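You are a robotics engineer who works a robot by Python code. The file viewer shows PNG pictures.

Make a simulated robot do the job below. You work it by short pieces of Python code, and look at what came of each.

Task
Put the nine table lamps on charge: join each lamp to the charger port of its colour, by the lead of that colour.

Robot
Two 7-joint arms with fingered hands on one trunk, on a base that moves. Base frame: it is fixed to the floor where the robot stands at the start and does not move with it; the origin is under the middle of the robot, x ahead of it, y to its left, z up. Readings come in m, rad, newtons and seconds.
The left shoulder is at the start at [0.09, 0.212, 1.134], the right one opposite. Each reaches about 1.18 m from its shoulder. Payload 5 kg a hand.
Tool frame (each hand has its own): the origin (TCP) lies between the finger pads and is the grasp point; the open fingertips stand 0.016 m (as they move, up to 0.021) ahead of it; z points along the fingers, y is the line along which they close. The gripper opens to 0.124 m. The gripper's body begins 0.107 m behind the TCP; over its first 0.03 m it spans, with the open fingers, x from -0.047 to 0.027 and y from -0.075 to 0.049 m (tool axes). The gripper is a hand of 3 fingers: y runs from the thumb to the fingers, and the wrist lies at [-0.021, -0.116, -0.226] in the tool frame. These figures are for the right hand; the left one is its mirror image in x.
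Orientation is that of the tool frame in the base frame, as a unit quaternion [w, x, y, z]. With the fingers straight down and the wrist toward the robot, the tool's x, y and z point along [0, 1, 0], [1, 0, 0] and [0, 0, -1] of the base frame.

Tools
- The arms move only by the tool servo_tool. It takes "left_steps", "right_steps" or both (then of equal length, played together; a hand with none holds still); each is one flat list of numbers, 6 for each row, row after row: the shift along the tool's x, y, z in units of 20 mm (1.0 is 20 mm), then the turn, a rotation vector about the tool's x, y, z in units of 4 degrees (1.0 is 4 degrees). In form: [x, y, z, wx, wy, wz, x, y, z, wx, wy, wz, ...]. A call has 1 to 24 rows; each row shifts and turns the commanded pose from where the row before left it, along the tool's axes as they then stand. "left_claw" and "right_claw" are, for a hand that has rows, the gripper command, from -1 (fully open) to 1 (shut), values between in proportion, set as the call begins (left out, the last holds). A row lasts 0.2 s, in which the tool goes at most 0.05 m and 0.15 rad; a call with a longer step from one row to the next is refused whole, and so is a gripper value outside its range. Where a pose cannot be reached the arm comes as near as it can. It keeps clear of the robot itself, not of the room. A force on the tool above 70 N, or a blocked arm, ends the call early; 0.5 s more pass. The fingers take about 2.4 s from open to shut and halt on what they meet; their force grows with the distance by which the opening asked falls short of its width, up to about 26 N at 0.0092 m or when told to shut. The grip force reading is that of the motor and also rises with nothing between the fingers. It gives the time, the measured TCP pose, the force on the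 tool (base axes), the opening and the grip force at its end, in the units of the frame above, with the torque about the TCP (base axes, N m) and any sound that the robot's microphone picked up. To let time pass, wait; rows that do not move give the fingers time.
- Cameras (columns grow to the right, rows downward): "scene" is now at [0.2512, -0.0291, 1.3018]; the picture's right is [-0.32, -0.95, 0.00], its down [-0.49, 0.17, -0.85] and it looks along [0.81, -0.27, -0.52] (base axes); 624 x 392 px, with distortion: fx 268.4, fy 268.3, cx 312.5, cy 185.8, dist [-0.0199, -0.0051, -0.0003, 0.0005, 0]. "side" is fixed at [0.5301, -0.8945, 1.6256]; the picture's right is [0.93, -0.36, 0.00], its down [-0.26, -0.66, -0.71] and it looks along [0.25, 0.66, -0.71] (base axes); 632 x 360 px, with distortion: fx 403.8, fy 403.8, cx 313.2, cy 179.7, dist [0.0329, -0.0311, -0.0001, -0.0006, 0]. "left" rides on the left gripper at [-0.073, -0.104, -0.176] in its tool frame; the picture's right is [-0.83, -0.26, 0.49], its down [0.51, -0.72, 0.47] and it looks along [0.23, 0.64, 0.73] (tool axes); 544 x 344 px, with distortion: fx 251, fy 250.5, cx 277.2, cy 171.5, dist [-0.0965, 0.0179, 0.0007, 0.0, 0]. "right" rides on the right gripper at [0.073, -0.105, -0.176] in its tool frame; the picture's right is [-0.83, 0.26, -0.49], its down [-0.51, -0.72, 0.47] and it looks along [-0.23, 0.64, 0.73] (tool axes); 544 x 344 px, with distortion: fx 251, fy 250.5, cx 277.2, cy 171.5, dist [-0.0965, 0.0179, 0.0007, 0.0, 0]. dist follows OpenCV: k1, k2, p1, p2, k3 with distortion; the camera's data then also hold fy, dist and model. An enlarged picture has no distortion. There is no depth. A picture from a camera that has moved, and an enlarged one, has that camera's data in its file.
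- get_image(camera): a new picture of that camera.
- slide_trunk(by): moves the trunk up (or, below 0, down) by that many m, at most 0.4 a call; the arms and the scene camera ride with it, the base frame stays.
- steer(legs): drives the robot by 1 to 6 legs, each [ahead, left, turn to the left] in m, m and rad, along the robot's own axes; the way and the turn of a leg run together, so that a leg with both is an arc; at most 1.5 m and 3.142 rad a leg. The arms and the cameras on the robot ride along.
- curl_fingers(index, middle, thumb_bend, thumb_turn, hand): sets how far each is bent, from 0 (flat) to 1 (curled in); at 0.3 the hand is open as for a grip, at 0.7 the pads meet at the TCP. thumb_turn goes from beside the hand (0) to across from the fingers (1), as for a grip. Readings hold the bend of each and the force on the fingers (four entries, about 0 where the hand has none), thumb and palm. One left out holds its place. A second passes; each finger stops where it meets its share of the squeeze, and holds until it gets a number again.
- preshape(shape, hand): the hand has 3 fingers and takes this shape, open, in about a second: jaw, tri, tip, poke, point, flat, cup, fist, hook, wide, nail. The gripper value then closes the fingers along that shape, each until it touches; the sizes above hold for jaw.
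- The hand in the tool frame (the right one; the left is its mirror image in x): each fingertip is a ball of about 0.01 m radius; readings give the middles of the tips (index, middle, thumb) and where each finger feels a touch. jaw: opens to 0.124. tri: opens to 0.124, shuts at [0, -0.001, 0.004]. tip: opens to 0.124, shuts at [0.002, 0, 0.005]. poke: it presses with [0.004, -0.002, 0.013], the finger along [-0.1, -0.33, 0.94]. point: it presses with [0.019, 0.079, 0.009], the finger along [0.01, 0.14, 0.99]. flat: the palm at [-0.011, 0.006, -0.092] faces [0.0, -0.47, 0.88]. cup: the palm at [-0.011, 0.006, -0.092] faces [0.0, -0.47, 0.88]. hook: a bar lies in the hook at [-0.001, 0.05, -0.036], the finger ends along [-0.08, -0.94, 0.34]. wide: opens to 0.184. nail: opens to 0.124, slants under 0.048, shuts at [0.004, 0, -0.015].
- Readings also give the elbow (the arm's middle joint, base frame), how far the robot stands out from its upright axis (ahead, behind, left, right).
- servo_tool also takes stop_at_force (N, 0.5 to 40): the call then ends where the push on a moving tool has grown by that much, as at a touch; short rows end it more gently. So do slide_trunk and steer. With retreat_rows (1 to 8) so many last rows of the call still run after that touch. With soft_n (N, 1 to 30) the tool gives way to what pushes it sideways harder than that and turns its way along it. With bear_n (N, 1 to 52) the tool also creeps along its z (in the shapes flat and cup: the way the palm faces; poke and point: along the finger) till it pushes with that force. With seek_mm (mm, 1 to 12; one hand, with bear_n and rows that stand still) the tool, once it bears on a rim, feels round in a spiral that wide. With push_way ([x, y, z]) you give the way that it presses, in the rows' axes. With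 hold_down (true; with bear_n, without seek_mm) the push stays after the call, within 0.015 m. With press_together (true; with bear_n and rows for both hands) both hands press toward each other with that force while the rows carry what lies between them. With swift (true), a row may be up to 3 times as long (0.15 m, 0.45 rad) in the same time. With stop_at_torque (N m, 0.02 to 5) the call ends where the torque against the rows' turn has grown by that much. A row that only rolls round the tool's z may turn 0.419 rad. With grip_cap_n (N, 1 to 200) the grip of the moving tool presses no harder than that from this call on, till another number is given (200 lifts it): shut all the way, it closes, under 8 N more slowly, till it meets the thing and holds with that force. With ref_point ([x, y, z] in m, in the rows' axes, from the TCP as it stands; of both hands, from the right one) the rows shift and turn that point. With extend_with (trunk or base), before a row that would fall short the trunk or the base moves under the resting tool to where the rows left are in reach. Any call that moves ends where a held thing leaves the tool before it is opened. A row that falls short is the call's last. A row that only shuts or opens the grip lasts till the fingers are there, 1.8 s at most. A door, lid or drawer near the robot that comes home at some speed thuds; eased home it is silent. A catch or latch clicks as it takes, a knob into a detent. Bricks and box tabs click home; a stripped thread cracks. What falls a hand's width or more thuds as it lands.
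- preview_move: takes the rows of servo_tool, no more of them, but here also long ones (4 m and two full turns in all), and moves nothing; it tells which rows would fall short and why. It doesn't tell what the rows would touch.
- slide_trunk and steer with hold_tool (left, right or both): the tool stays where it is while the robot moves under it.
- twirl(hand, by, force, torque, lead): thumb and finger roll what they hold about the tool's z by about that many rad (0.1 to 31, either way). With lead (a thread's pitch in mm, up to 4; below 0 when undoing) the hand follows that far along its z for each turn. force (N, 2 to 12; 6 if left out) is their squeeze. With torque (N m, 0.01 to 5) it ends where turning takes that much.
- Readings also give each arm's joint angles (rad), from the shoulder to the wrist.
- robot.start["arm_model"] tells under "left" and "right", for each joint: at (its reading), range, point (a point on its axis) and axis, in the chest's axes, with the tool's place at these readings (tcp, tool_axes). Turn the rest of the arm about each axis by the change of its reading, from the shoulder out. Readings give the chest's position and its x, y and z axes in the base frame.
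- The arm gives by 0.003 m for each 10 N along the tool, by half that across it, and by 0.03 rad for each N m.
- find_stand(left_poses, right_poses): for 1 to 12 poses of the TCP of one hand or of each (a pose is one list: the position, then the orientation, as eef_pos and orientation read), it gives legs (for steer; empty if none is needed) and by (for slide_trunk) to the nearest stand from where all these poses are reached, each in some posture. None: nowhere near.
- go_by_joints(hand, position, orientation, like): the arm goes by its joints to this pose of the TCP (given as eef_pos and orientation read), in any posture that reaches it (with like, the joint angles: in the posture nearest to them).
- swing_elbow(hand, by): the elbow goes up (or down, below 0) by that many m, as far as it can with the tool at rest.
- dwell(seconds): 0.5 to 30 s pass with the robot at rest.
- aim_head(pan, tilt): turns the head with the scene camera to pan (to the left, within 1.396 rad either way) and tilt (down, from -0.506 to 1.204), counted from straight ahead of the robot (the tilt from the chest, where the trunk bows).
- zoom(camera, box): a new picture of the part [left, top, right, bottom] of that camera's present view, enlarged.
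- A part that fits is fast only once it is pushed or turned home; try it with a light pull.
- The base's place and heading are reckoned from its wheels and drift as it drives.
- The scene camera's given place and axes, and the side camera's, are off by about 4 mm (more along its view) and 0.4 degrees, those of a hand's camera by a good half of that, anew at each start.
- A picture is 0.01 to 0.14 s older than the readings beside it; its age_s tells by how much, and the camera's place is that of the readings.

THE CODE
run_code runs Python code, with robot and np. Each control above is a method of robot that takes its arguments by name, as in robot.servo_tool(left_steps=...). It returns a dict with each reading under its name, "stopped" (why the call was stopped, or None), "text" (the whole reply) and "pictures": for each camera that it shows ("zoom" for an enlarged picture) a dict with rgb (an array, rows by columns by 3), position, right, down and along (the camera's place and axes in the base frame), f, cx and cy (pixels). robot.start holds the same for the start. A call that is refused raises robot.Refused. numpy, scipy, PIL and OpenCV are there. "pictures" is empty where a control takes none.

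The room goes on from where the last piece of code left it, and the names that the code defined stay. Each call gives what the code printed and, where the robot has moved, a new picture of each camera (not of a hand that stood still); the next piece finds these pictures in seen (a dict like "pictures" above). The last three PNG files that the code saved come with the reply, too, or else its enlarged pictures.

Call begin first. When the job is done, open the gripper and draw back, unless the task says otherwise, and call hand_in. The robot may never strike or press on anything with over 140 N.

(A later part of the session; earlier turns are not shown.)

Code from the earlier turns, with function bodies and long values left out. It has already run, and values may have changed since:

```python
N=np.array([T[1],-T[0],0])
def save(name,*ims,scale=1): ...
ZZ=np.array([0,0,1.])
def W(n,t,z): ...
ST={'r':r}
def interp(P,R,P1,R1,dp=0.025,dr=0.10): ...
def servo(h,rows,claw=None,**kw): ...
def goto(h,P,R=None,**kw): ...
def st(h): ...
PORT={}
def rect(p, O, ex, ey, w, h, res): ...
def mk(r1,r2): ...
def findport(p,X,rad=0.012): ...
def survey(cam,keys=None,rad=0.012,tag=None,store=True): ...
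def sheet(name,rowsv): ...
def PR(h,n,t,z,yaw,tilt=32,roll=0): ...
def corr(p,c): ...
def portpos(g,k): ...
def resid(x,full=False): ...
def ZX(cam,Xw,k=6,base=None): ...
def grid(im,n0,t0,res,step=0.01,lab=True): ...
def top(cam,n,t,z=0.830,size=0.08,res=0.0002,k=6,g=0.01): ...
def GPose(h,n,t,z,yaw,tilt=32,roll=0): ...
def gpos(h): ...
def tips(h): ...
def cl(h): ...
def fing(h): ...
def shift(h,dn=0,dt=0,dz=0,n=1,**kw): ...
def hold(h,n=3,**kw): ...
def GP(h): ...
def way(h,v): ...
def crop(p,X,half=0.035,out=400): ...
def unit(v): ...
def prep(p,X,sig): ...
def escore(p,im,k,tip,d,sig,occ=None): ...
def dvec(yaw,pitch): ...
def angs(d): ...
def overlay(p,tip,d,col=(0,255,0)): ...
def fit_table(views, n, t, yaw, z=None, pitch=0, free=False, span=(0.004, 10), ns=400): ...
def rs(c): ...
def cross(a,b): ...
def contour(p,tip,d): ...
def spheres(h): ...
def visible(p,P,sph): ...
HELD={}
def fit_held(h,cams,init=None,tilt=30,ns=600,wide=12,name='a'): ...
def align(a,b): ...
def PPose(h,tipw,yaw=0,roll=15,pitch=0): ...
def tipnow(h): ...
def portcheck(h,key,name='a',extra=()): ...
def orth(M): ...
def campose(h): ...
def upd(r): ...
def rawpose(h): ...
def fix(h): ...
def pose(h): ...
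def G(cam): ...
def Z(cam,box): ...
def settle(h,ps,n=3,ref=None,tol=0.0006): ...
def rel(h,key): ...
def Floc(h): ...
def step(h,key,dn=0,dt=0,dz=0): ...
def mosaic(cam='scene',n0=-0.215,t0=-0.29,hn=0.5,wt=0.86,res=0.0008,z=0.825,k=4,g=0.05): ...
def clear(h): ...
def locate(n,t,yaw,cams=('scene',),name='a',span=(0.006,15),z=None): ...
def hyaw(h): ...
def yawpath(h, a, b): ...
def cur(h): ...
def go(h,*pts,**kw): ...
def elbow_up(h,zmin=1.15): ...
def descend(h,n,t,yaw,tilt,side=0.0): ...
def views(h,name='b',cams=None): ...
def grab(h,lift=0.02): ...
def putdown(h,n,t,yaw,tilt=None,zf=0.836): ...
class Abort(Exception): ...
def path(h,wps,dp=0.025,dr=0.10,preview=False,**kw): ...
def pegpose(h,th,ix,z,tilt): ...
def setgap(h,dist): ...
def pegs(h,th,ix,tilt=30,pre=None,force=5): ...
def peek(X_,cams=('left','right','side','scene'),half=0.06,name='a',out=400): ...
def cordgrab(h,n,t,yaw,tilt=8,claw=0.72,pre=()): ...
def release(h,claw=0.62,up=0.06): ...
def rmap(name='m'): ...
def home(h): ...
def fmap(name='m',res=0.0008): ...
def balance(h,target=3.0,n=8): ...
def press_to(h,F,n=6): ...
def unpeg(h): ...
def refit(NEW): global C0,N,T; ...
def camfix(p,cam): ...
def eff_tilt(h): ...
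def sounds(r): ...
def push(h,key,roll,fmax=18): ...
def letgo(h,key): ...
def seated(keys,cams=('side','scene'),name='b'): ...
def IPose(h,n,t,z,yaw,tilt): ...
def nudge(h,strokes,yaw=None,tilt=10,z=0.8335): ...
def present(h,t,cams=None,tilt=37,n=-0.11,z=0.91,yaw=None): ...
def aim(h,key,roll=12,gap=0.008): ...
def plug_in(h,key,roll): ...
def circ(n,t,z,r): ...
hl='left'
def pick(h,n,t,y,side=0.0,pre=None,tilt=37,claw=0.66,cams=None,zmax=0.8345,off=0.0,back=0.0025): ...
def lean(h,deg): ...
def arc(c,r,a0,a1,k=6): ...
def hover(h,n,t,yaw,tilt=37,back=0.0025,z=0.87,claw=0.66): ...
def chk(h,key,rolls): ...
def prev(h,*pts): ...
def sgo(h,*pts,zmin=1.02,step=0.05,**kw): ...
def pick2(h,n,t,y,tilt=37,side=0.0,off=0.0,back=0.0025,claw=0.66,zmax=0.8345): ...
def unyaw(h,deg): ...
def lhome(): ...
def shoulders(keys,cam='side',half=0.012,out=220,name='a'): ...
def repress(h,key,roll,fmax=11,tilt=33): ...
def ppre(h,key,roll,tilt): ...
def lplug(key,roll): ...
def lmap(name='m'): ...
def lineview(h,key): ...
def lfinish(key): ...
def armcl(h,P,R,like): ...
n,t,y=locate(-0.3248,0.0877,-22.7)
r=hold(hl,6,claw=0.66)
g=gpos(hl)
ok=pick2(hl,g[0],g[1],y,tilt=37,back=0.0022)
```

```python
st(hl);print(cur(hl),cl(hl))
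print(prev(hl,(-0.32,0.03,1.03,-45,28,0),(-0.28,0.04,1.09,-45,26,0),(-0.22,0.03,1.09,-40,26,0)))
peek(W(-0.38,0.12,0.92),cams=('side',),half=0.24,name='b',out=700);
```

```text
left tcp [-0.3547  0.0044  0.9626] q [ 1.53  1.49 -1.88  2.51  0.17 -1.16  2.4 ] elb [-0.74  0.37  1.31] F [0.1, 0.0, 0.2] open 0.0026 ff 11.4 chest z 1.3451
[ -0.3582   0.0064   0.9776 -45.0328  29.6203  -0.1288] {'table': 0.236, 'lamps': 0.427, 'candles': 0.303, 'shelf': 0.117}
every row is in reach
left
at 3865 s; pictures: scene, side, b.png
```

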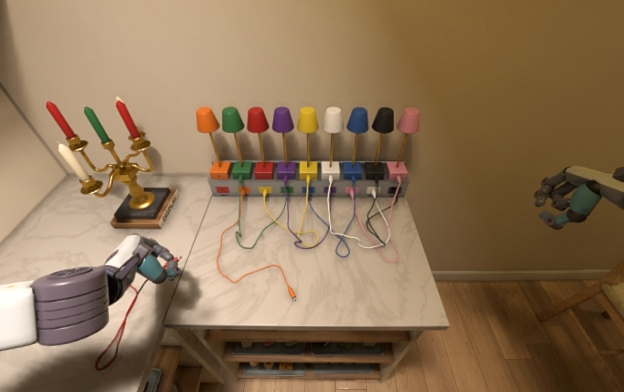

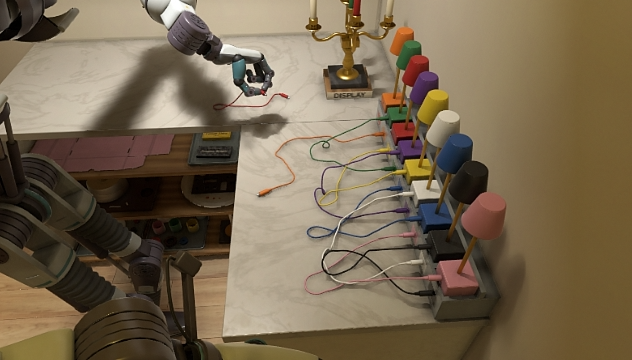

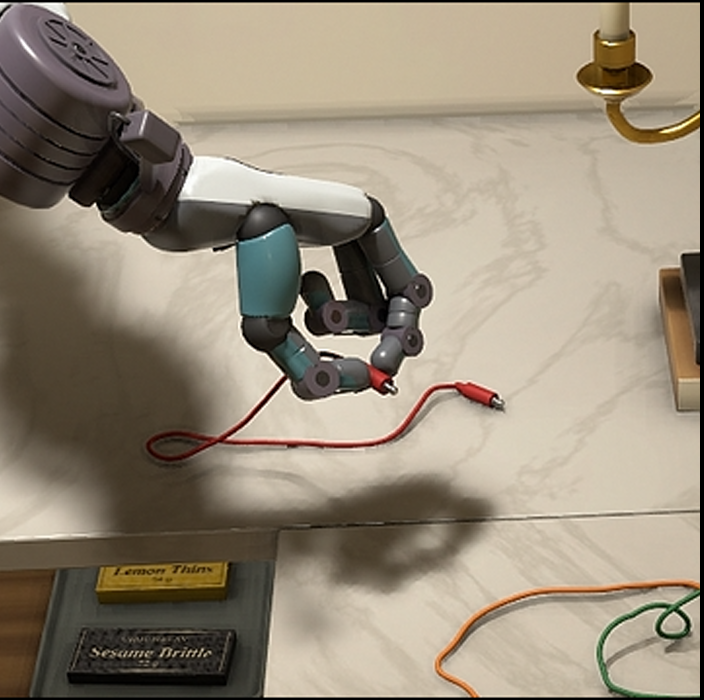

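```python
upd(robot.swing_elbow(hand=hl,by=-0.08))
sgo(hl,(-0.32,0.03,1.05,-42,28,0),(-0.28,0.035,1.10,-40,28,0),step=0.05)
print(ST['r']['left_finger forces'])
peek(W(-0.36,0.12,0.95),cams=('side',),half=0.24,name='b',out=700);
```

```text
left tcp [-0.2762  0.0329  1.0851] q [ 0.53  1.3  -0.34  2.44  0.6  -1.45  1.95] elb [-0.74  0.35  1.21] F [0.0, -0.1, -0.1] open 0.0027 ff 11.6 chest z 1.346
{'table': 0.321, 'lamps': 0.358, 'candles': 0.223, 'shelf': 0.208}
[11.0, 0.0, 0.0, 0.0, 10.6, 0.0]
at 3873 s; pictures: scene, left, side, b.png
```

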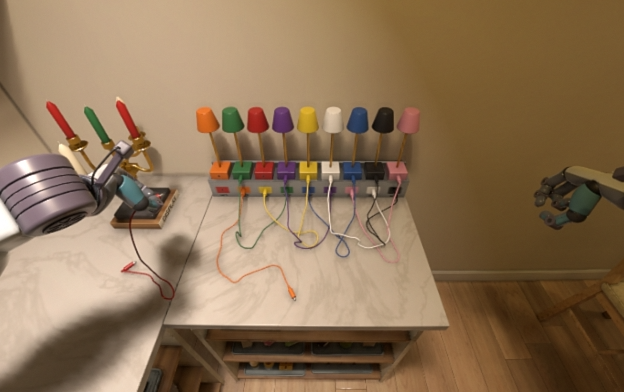

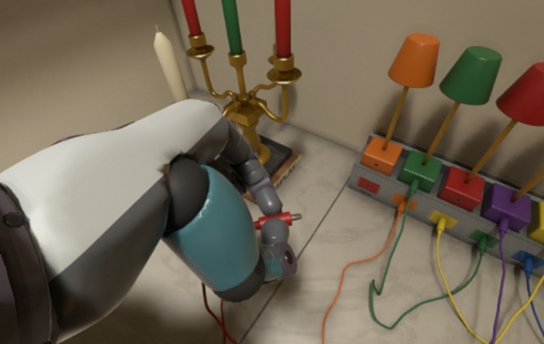

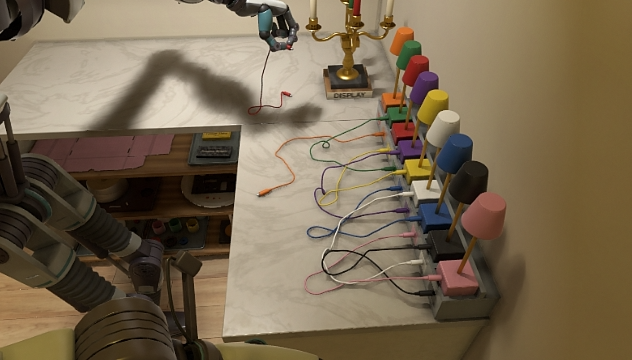

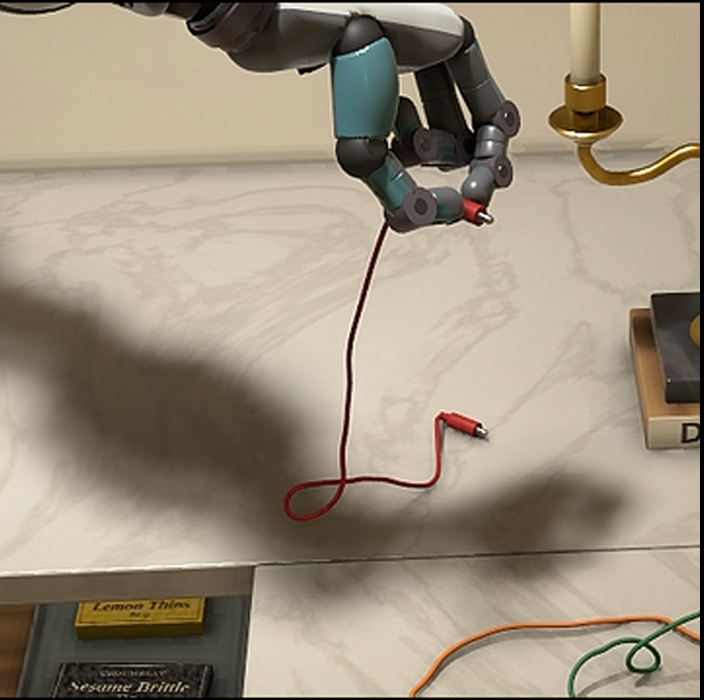

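```python
sgo(hl,(-0.21,0.015,1.03,-30,30,0),step=0.04)
sgo(hl,(-0.15,0.0,0.96,-18,34,4),step=0.04)
print(ST['r']['left_finger forces'])
peek(W(-0.2,0.12,0.95),cams=('side',),half=0.26,name='b',out=700);
```

```text
left tcp [-0.2067  0.0142  1.0155] q [ 0.64  1.   -0.52  2.27  0.32 -1.59  1.99] elb [-0.68  0.29  1.1 ] F [-0.6, -0.8, 0.4] open 0.0027 ff 11.8 chest z 1.3465
{'table': 0.208, 'lamps': 0.266, 'candles': 0.195, 'shelf': 0.31}
left tcp [-0.145  -0.0015  0.9448] q [ 0.9   0.96 -0.92  2.06  0.28 -1.55  2.35] elb [-0.61  0.27  1.11] F [0.1, 0.2, 1.6] open 0.002 ff 11.2 chest z 1.3458
{'table': 0.214, 'lamps': 0.189, 'candles': 0.177, 'shelf': 0.329}
[10.9, 0.0, 0.0, 0.0, 10.5, 0.0]
at 3880 s; pictures: scene, left, side, b.png
```

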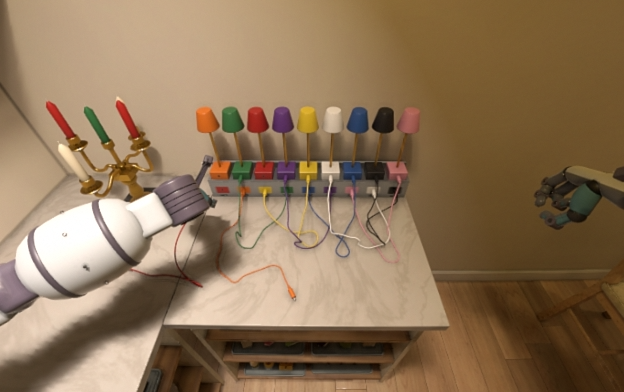

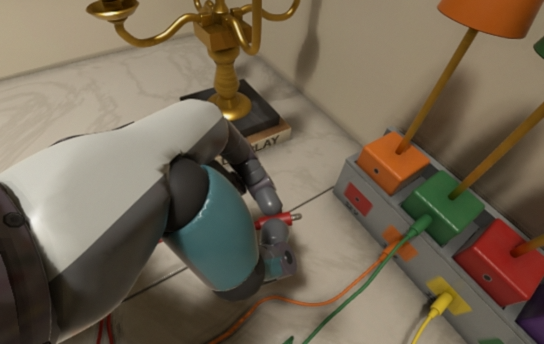

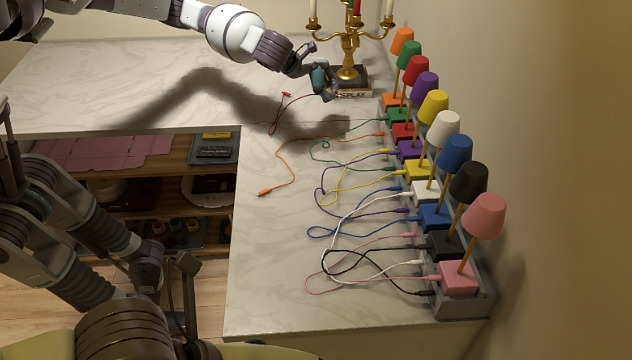

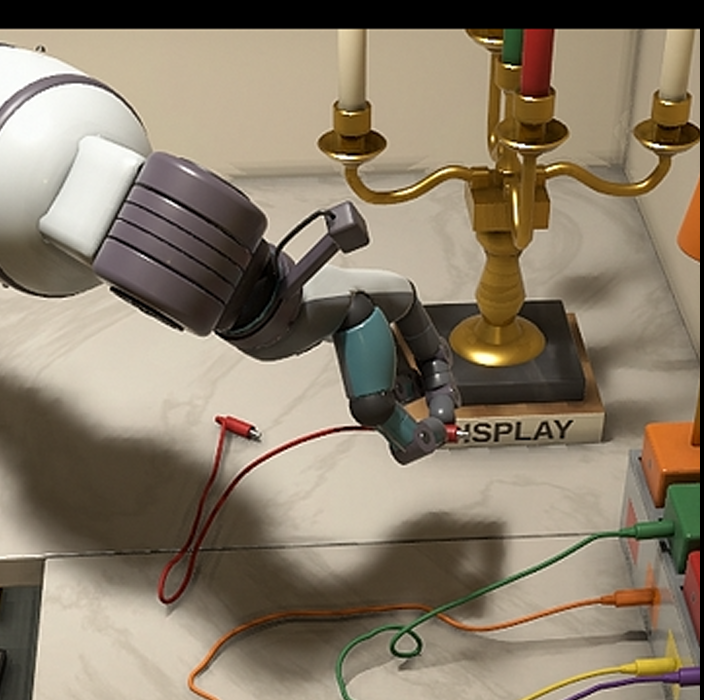

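```python
present(hl,0.004,tilt=37,n=-0.10,z=0.91,cams=[hl,'side'],yaw=-12);st(hl);print(cl(hl))
chk(hl,'C0',(8,12,16))
```

```text
held: along 25.4 mm, off -0.5 -0.5 mm, yaw -1.1, droop -7.1 deg; tip [-0.0757 -0.0028  0.9105] [-10.9  12.1] 79.8
eff tilt 24.9
left tcp [-0.0951  0.0028  0.8952] q [ 1.07  0.92 -1.16  1.87  0.3  -1.44  2.59] elb [-0.57  0.26  1.13] F [0.4, -0.3, 0.5] open 0.0024 ff 11.8 chest z 1.3462
{'table': 0.165, 'lamps': 0.137, 'candles': 0.149, 'shelf': 0.324}
8 cam [-0.013 -0.072  1.052] every row is in reach
12 cam [-0.013 -0.058  1.056] every row is in reach
16 cam [-0.013 -0.044  1.06 ] every row is in reach
at 3883 s; pictures: scene, left, side, c.png
```

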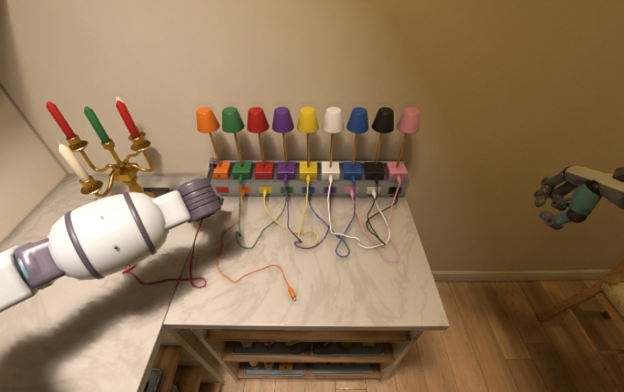

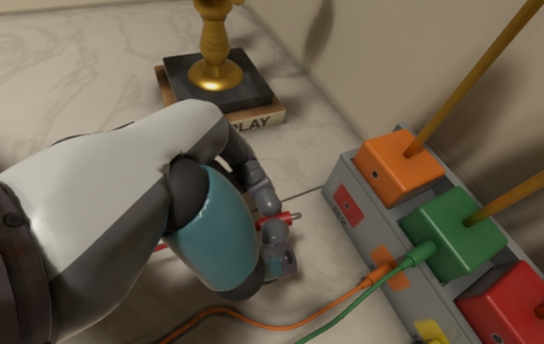

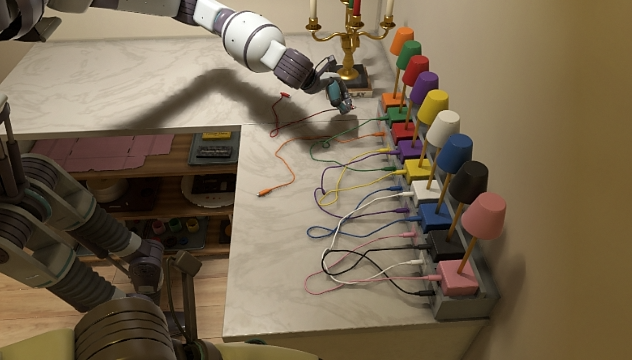

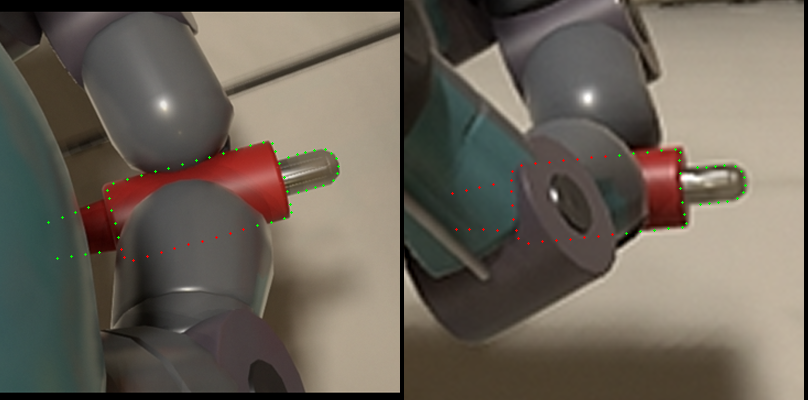

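```python
ok=aim(hl,'C0',14,gap=0.005);print(ok)
old=HELD[hl]
fit_held(hl,[hl,'side'],tilt=eff_tilt(hl),wide=7,name='a');print(rel(hl,'C0'),eff_tilt(hl),(HELD[hl][0]-old[0])*1000)
lineview(hl,'C0')
peek(PORT['C0']-0.04*N+0.06*ZZ,cams=('side',),half=0.11,name='c',out=600);
```

```text
held: along 25.1 mm, off -0.1 0.6 mm, yaw -4.4, droop -5.8 deg; tip [-0.0031  0.0032  0.8608] [-1.8  6.3] 37.4
seen shift in hand (mm) [-0.4 -0.2  0.2]
tilt 24.9 cam [-0.032  -0.051   1.0588] rel [-4.8 -0.3  0.3]
left tcp [-0.0263  0.0045  0.8483] q [ 1.17  0.73 -1.13  1.51  0.53 -1.52  2.5 ] elb [-0.5   0.19  1.11] F [-0.4, 0.1, -0.7] open 0.0024 ff 12.0 chest z 1.345
{'table': 0.149, 'lamps': 0.011, 'candles': 0.089, 'shelf': 0.376}
True
held: along 24.7 mm, off -0.4 -0.8 mm, yaw -1.3, droop 0.8 deg; tip [-0.0034  0.0039  0.8591] [-0.4 -0.7] 65.6
[-4.9 -0.2  0.2] 25.6917042991331 [ 0.3195  0.2118 -0.1118]
at 3888 s; pictures: scene, left, side, a.png, b.png, c.png
```

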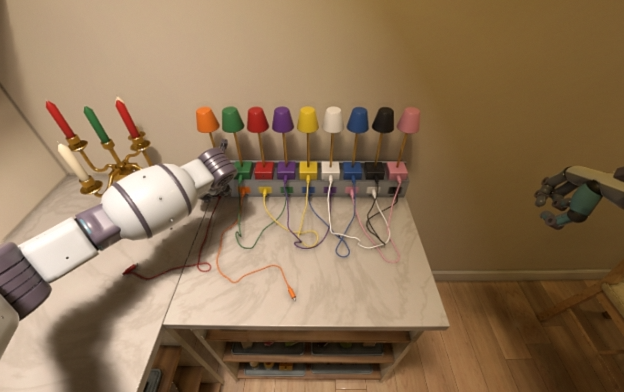

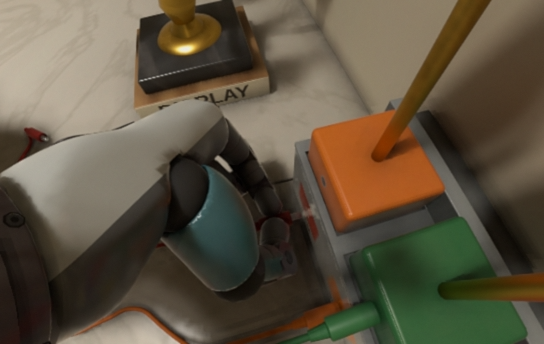

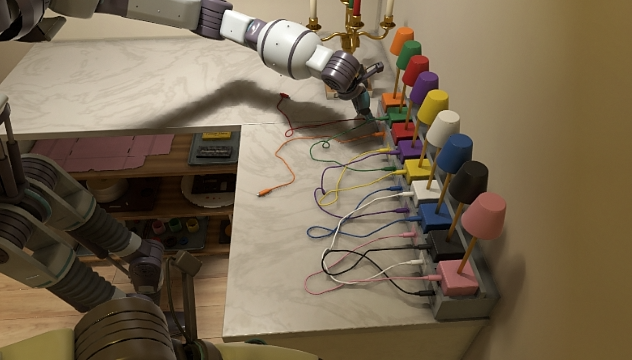

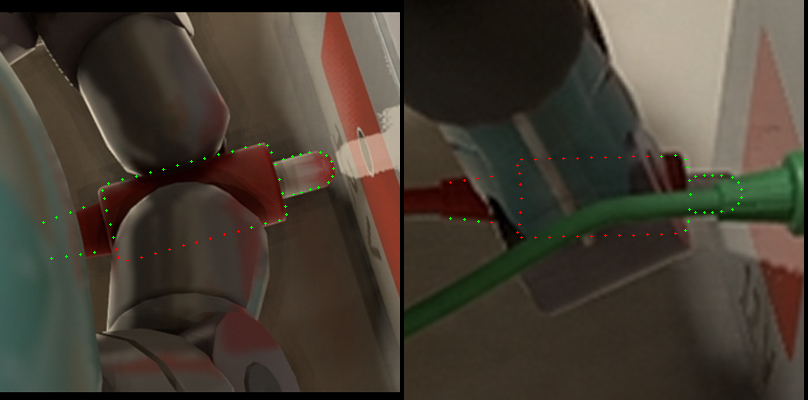

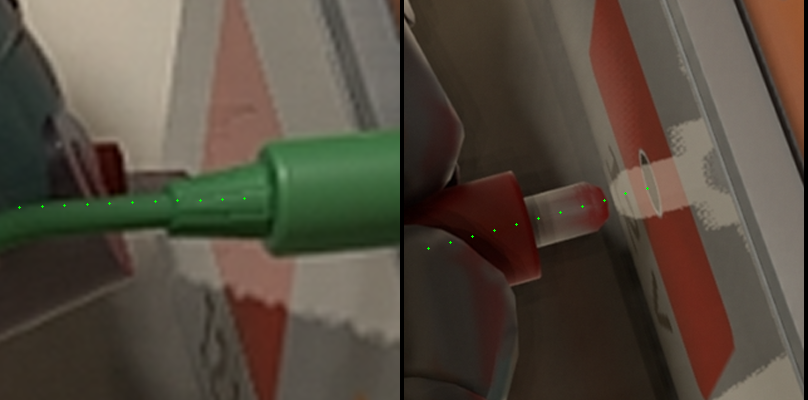

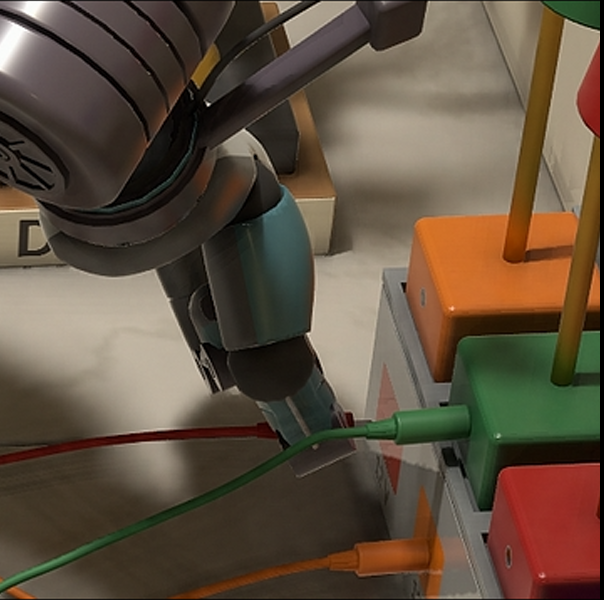

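```python
ok=push(hl,'C0',14);print(ok);st(hl);print(cl(hl))
ims=peek(PORT['C0']-0.012*N,cams=(hl,'side'),half=0.03,name=None,out=360);save('c',*ims)
```

```text
[-2.6 -1.  -0.1] F[-0.   0.1 -0.4] 
[-1.6  0.3 -0.8] F[-0.   0.2 -0.3] 
[ 0.7  0.2 -1.7] F[-0.4  0.3 -0.3] 
[ 1.6  1.3 -0.4] F[-0.8  0.3 -0.1] 
[3.  0.1 0.4] F[-0.9  0.6 -1.6] 
[ 5.1  0.2 -1.3] F[-2.1  1.6 -1.3] 
[ 5.4  0.6 -1.8] F[-2.9 -0.1 -0.8] 
[ 6.8 -0.  -1.5] F[-5.3  0.2 -1.3] 
[ 7.2 -0.1 -1.5] F[-5.8  1.1 -0.3] 
[ 6.4 -0.3 -2.2] F[-7.7 -0.1 -0.1] 
[ 8.   0.1 -1.1] F[-5.9  0.1 -0.6] 
[ 9.6  0.2 -1.5] F[-6.  -0.1 -0.5] 
[10.1  0.1 -1. ] F[-5.4 -1.1 -0.2] heard: snap
[10.1 -0.1 -1.2] F[-4.1 -0.7  0.7] 
[10.2 -0.2 -0.8] F[-2.1 -0.1 -0.3] 
[ 8.8  1.1 -1. ] F[1.1 0.5 0.9] 
[ 9.7 -0.3 -0.5] F[2.  0.4 0.7] 
held a pull of 2.0 N
[ 9.6  0.2 -0.6] F[-0.6  0.8 -0.2] 
[10.6 -0.8 -0.1] F[-1.8  0.5  0.1] 
[12.   0.1 -0.1] F[-2.6 -0.   0. ] 
[12.1  0.3 -0.2] F[-4.2 -0.7  0.7] 
[12.1  0.3 -0.3] F[-5.7 -0.8  2. ] 
[12.2  0.4 -0.3] F[-7.9 -1.1  1.9] 
[12.3  0.5 -0.3] F[-10.9  -1.3   2.1] 
at the stop with 10.9 N
[12.3  0.5 -0.2] F[-8.5 -1.4  0.6] 
[12.3  0.5 -0.2] F[-8.2 -1.5  0.8] 
[12.3  0.5 -0.1] F[-5.6 -1.1  0.8] 
[12.1  0.3 -0.2] F[-3.   0.5  2.3] 
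True
left tcp [-0.009   0.005   0.8474] q [ 1.17  0.7  -1.12  1.46  0.51 -1.5   2.49] elb [-0.49  0.18  1.11] F [-3.3, 1.5, 2.3] open 0.0016 ff 25.2 chest z 1.3465
{'table': 0.146, 'lamps': -0.002, 'candles': 0.087, 'shelf': 0.385}
at 3924 s; pictures: scene, left, side, c.png
```

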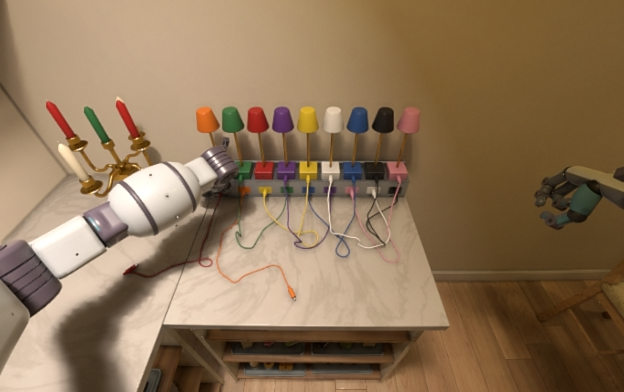

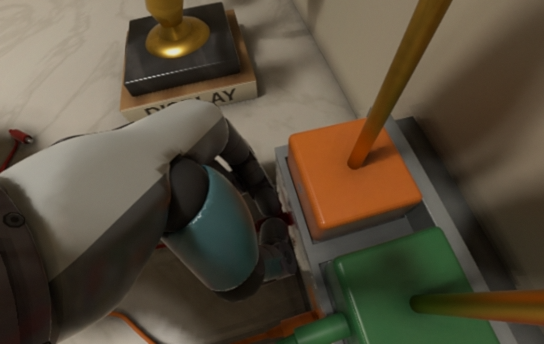

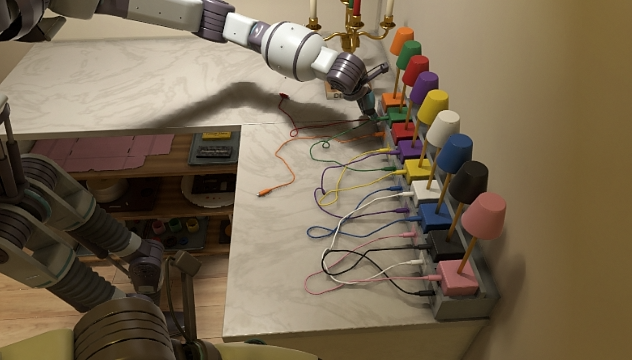

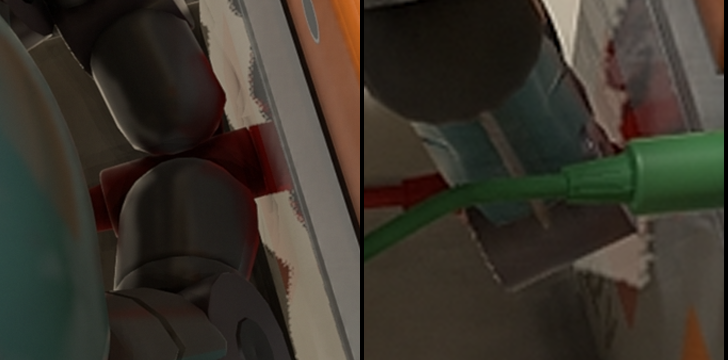

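```python
lfinish('C0');st(hl)
seated(['C0','C1','L1']);save('m',mosaic(n0=-0.24,t0=-0.02,hn=0.54,wt=0.70,res=0.0007,k=4))
```

```text
let go []
left tcp [-0.3988  0.1688  1.0141] q [ 1.    1.95 -1.26  2.32  0.79 -0.41  1.43] elb [-0.89  0.35  1.45] F [-0.7, 0.5, -0.2] open 0.0201 ff 0.1 chest z 1.3443
{'table': 0.306, 'lamps': 0.483, 'candles': 0.261, 'shelf': 0.04}
left tcp [-0.3992  0.1691  1.0149] q [ 1.85  1.95 -1.9   2.32  1.02 -0.67  1.03] elb [-0.95  0.35  1.33] F [-0.4, 0.5, 0.8] open 0.0201 ff 0.0 chest z 1.3465
at 3942 s; pictures: scene, left, side, b.png, m.png
```

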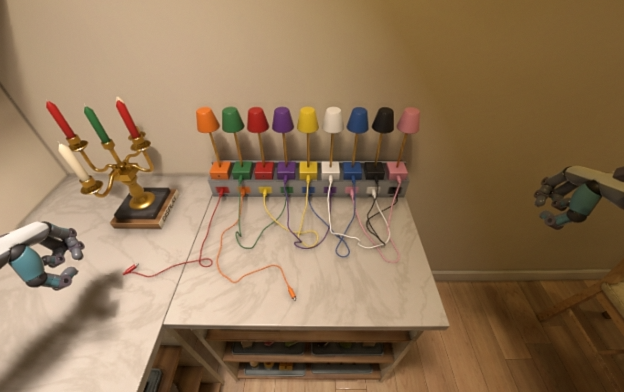

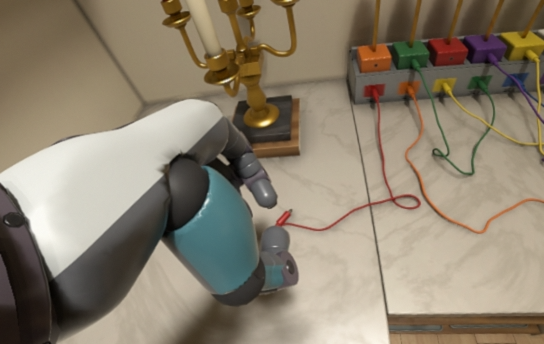

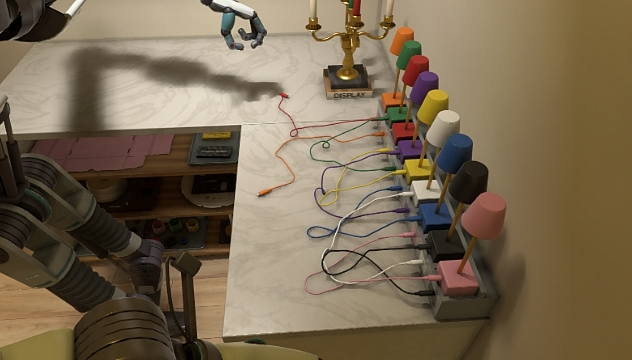

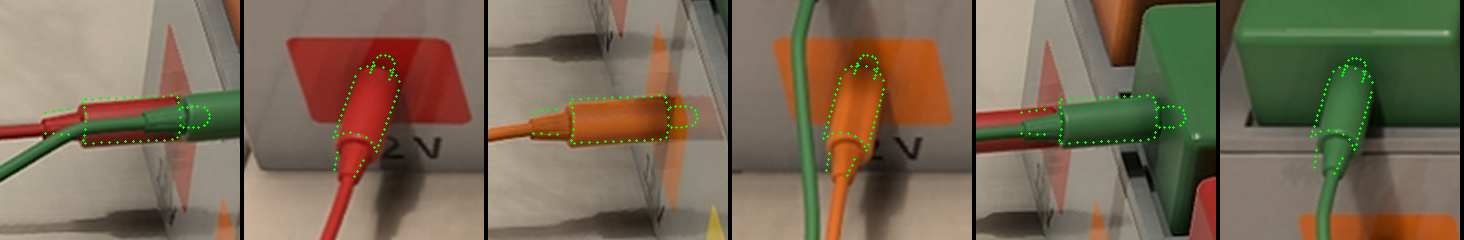

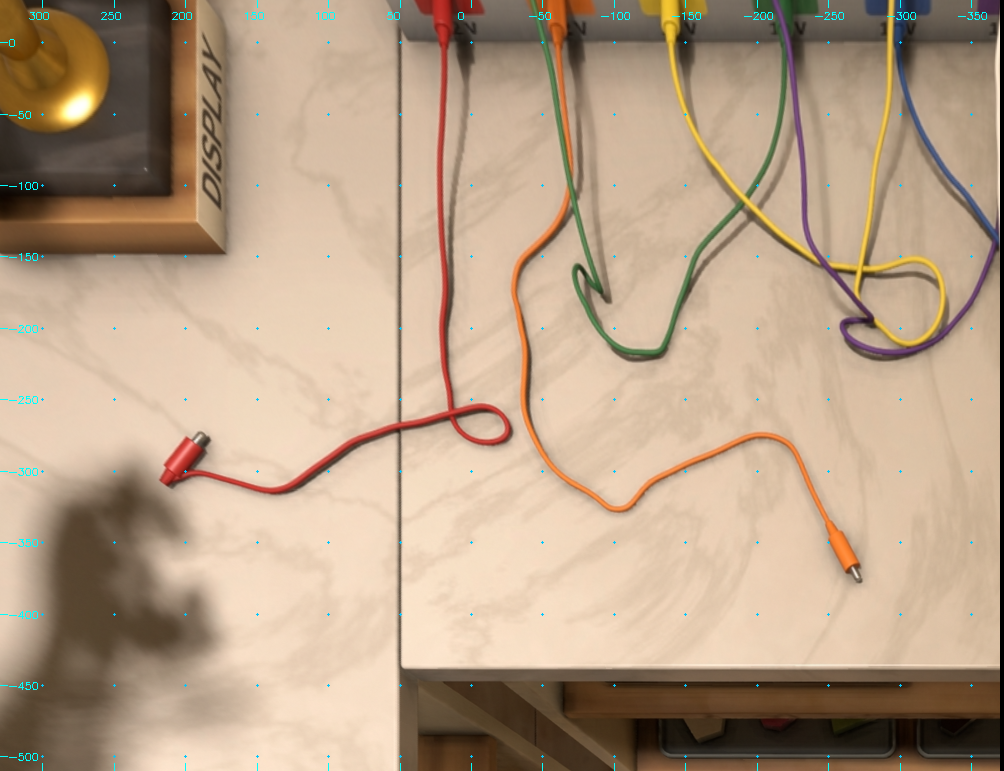

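```python
n,t,y=locate(-0.358,-0.261,-152)
upd(robot.swing_elbow(hand=hl,by=-0.1));st(hl)
print(prev(hl,(-0.35,-0.03,0.98,-85,14,0),(-0.35,-0.18,0.96,-130,16,0),(n,t,0.93,y,35,0),(n,t,0.875,y,39,0),(n,t,0.832,y,39,0)))
sgo(hl,(-0.35,-0.03,0.98,-85,14,0),step=0.1)
```

```text
plug middle [-0.3582 -0.2612] yaw -151.9 score 49
left tcp [-0.3993  0.1686  1.0154] q [ 2.3   2.05 -2.17  2.33  1.07 -0.87  0.87] elb [-0.97  0.33  1.23] F [-0.9, -0.7, 0.5] open 0.0201 ff 0.1 chest z 1.3395
every row is in reach
left 
left tcp [-0.3487 -0.0299  0.9662] q [ 1.95  1.47 -2.14  2.42  0.58 -0.84  1.5 ] elb [-0.72  0.37  1.33] F [-0.1, 0.0, 0.3] open 0.0201 ff 0.0 chest z 1.3442
{'table': 0.265, 'lamps': 0.387, 'candles': 0.254, 'shelf': 0.1}
at 3947 s; pictures: scene, left, side, a.png
```

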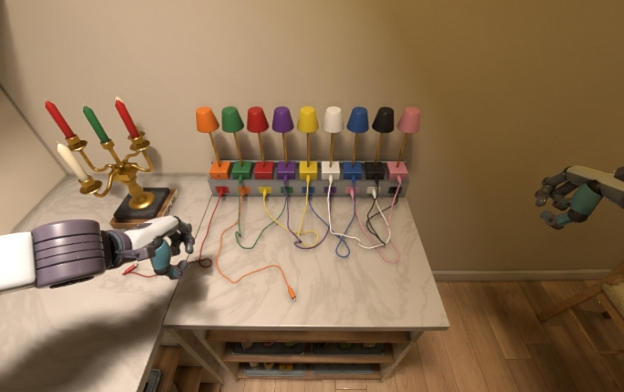

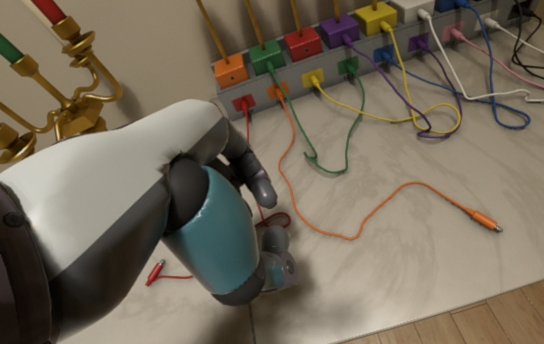

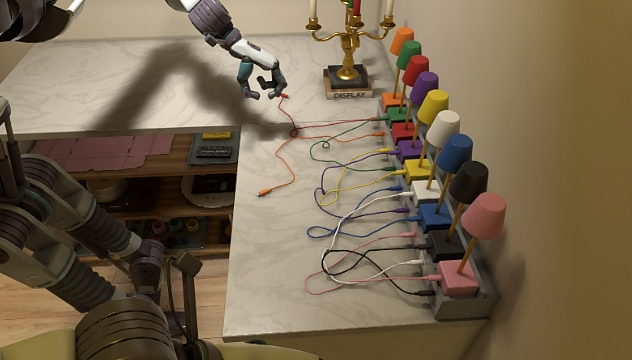

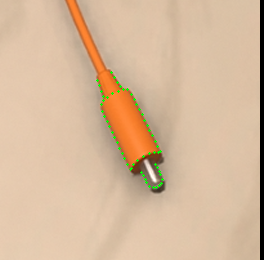

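```python
upd(robot.swing_elbow(hand=hl,by=-0.14))
sgo(hl,(-0.35,-0.18,0.96,-130,14,0),(n,t,0.93,y,32,0),(n,t,0.875,y,39,0),step=0.1)
```

```text
left tcp [-0.3627 -0.2638  0.8584] q [ 0.96  0.85 -1.12  1.84  1.79 -0.98 -0.25] elb [-0.57  0.23  1.09] F [0.3, 0.5, -0.3] open 0.0201 ff 0.1 chest z 1.3445
{'table': 0.115, 'lamps': 0.207, 'candles': 0.177, 'shelf': 0.366}
at 3959 s; pictures: scene, left, side
```

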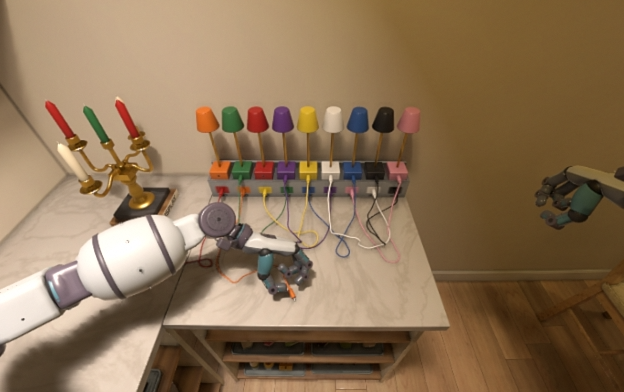

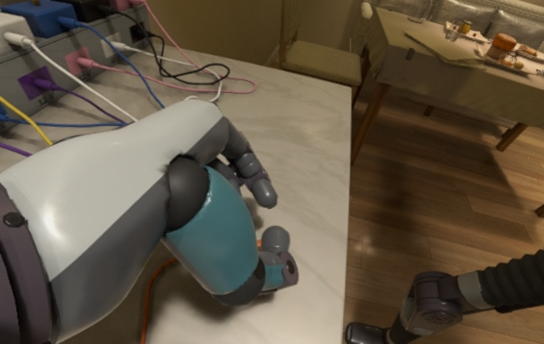

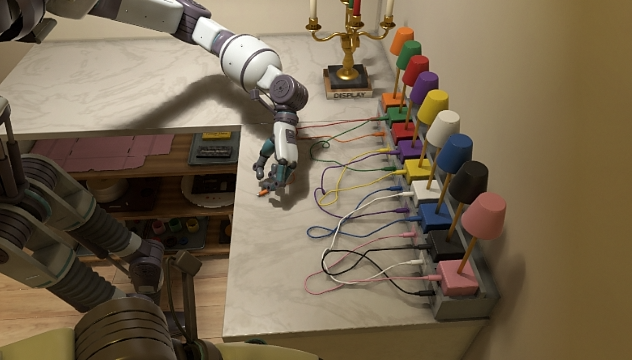

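```python
ok=pick2(hl,n,t,y,tilt=39,back=0.0015);print(ok);print(cl(hl))
fix(hl);fit_held(hl,[hl,'side'],tilt=37,wide=15,name='c');print('eff tilt %.1f'%eff_tilt(hl))
```

```text
STOPPED stopped in row 15 (left hand): the force on the tool changed by as much as was asked; the commanded pose now lies on the row's line, as far along as t
down at [-0.357  -0.2597  0.8312]
tips [-0.0056, 0.0211, -0.0134] [-0.0032, -0.0222, -0.0163] ff [0.0, 0.0, 0.0, 0.1, 0.9, 0.0] touch [None, None, [0.0029, -0.024, -0.006]] open 0.0212 grip 0.0 F [-0.16, 0.07, 1.13]
tips [-0.0071, 0.0108, -0.0136] [-0.0027, -0.0143, -0.0155] ff [10.6, 0.0, 0.1, 0.0, 10.2, 0.0] touch [[-0.003, 0.0036, -0.007], None, [-0.0036, -0.0077, -0.0085]] open 0.0023 grip 11.9 F [-0.09, 0.02, -0.18]
left tcp [-0.3625 -0.263   0.8478] q [ 0.95  0.84 -1.12  1.82  1.8  -0.98 -0.29] elb [-0.58  0.23  1.08] F [0.2, -0.2, -0.4] open 0.0023 ff 11.6 chest z 1.3441
True
{'table': 0.102, 'lamps': 0.206, 'candles': 0.178, 'shelf': 0.37}
held: along 24.2 mm, off -0.2 0.7 mm, yaw -5.4, droop -2.0 deg; tip [-0.3811 -0.268   0.8577] [-157.5    4.1] 82.5
eff tilt 35.0
at 3976 s; pictures: scene, left, side, b.png, c.png
```

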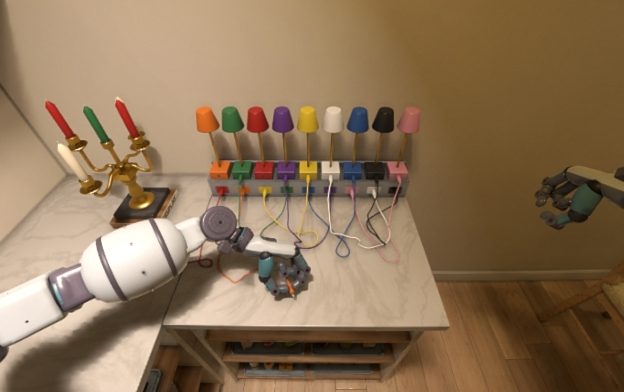

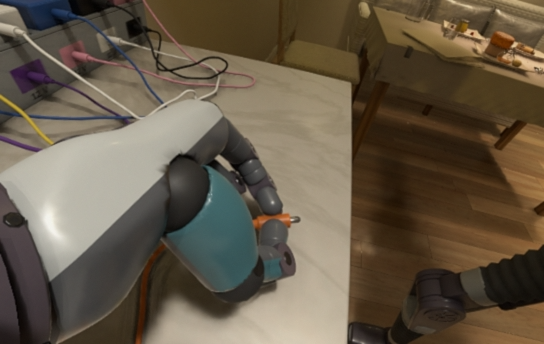

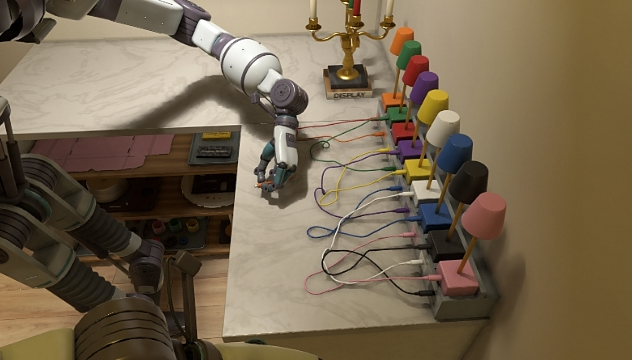

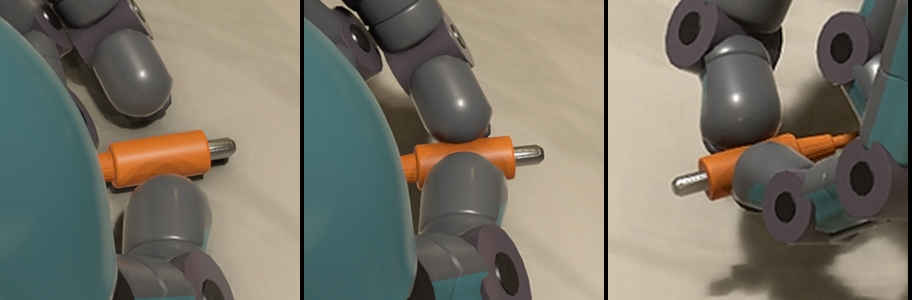

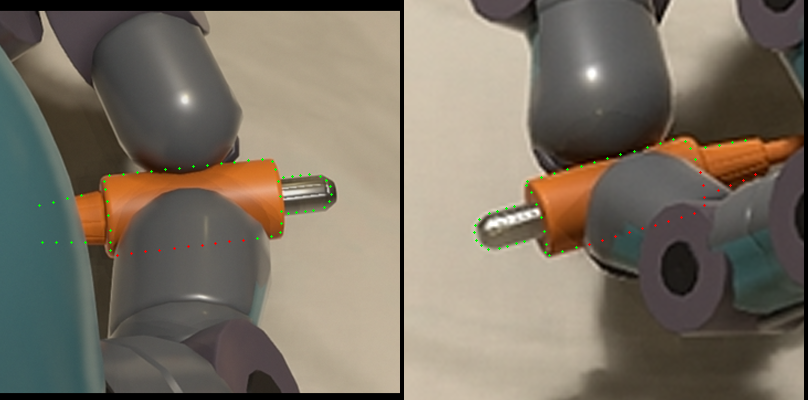

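```python
sgo(hl,(-0.355,-0.25,0.92,-150,22,0),step=0.1);elbow_up(hl,1.18)
sgo(hl,(-0.34,-0.2,0.95,-125,13,0),(-0.30,-0.12,0.97,-80,13,0),step=0.1)
sgo(hl,(-0.23,-0.04,0.98,-40,26,0),(-0.15,0.0,0.97,-16,36,4),step=0.06)
present(hl,0.004,tilt=39,n=-0.10,z=0.96,cams=[hl,'side'],yaw=-12);st(hl);print(cl(hl))
chk(hl,'L0',(12,16,20))
```

```text
left tcp [-0.3565 -0.2525  0.905 ] q [ 1.05  0.94 -1.15  2.07  1.47 -0.92 -0.03] elb [-0.58  0.26  1.13] F [0.5, -0.1, -0.1] open 0.0006 ff 11.3 chest z 1.3439
{'table': 0.192, 'lamps': 0.253, 'candles': 0.202, 'shelf': 0.327}
left tcp [-0.2995 -0.1184  0.9543] q [ 1.09  1.16 -1.2   2.37  0.52 -1.22  1.53] elb [-0.63  0.32  1.19] F [-0.2, 0.7, 0.2] open 0.0005 ff 12.0 chest z 1.3453
{'table': 0.254, 'lamps': 0.341, 'candles': 0.26, 'shelf': 0.236}
left tcp [-0.1437 -0.0003  0.9556] q [ 0.99  1.   -1.01  2.08  0.29 -1.56  2.46] elb [-0.61  0.28  1.14] F [0.2, -0.1, -0.9] open 0.001 ff 12.0 chest z 1.3444
{'table': 0.224, 'lamps': 0.192, 'candles': 0.18, 'shelf': 0.309}
held: along 25.1 mm, off -1.0 -0.4 mm, yaw -3.9, droop -12.0 deg; tip [-0.078  -0.0052  0.9613] [-13.4  16.9] 74.8
eff tilt 22.2
left tcp [-0.0955  0.0016  0.9445] q [ 1.    0.92 -0.99  1.95  0.29 -1.52  2.5 ] elb [-0.58  0.26  1.12] F [-0.5, -0.4, -0.3] open 0.0011 ff 11.8 chest z 1.3443
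{'table': 0.211, 'lamps': 0.143, 'candles': 0.153, 'shelf': 0.336}
12 cam [ 0.007 -0.057  1.115] every row is in reach
16 cam [ 0.007 -0.043  1.119] every row is in reach
20 cam [ 0.007 -0.029  1.122] every row is in reach
at 3991 s; pictures: scene, left, side, c.png
```

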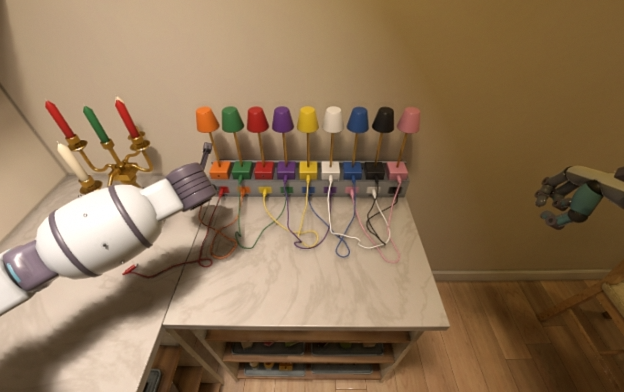

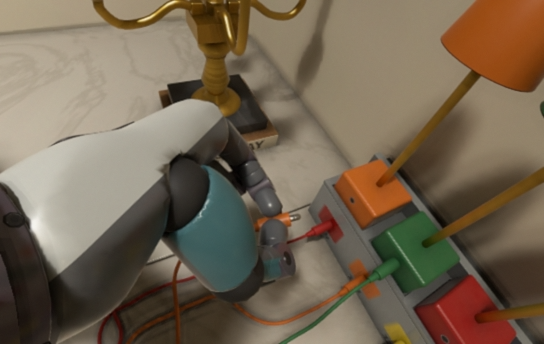

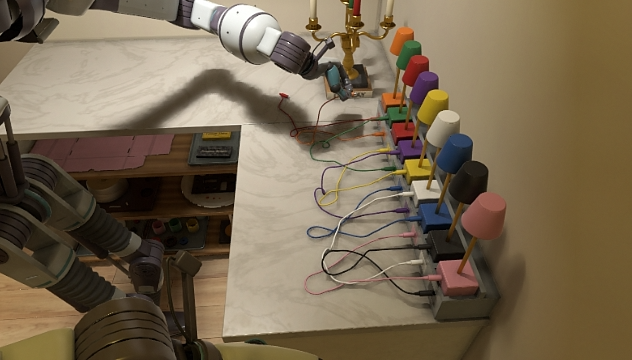

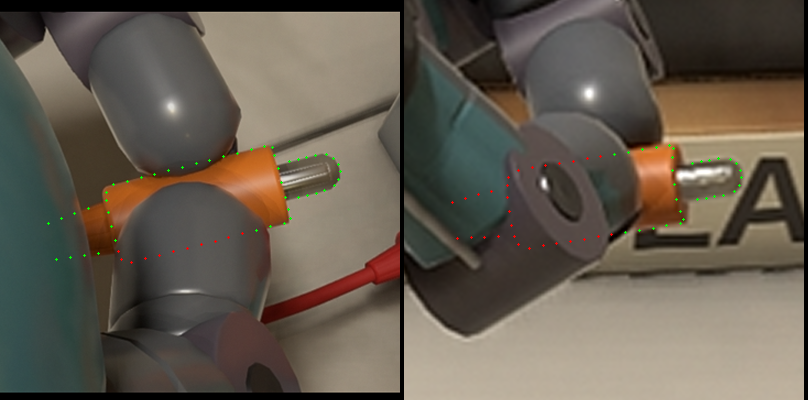

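```python
lean(hl,4);chk(hl,'L0',(19,))
ok=aim(hl,'L0',19,gap=0.006);print(ok)
old=HELD[hl]
fit_held(hl,[hl,'side'],tilt=eff_tilt(hl)-3,wide=8,name='a');print(rel(hl,'L0'),eff_tilt(hl),(HELD[hl][0]-old[0])*1000)
lineview(hl,'L0')
```

```text
eff 26.2
19 cam [-0.006 -0.034  1.12 ] every row is in reach
held: along 25.0 mm, off -0.5 0.7 mm, yaw -6.3, droop -9.3 deg; tip [0.0025 0.0037 0.9197] [0.4 9.4] 37.6
seen shift in hand (mm) [-0.4  0.1  0.1]
tilt 26.2 cam [-0.0246 -0.0351  1.1203] rel [-5.1 -0.3  0.8]
left tcp [-0.0196  0.0039  0.9061] q [ 1.12  0.71 -0.93  1.56  0.55 -1.62  2.45] elb [-0.5   0.19  1.11] F [-0.3, -0.6, -0.4] open 0.0011 ff 11.7 chest z 1.3445
{'table': 0.208, 'lamps': 0.005, 'candles': 0.081, 'shelf': 0.387}
True
held: along 24.1 mm, off -1.0 -0.1 mm, yaw -2.1, droop 0.6 deg; tip [0.0023 0.0042 0.9172] [2.1 1.7] 64.7
[-5.1  0.1 -0.5] 23.77681076145671 [0.6686 0.7252 0.9367]
at 3997 s; pictures: scene, left, side, a.png, b.png
```

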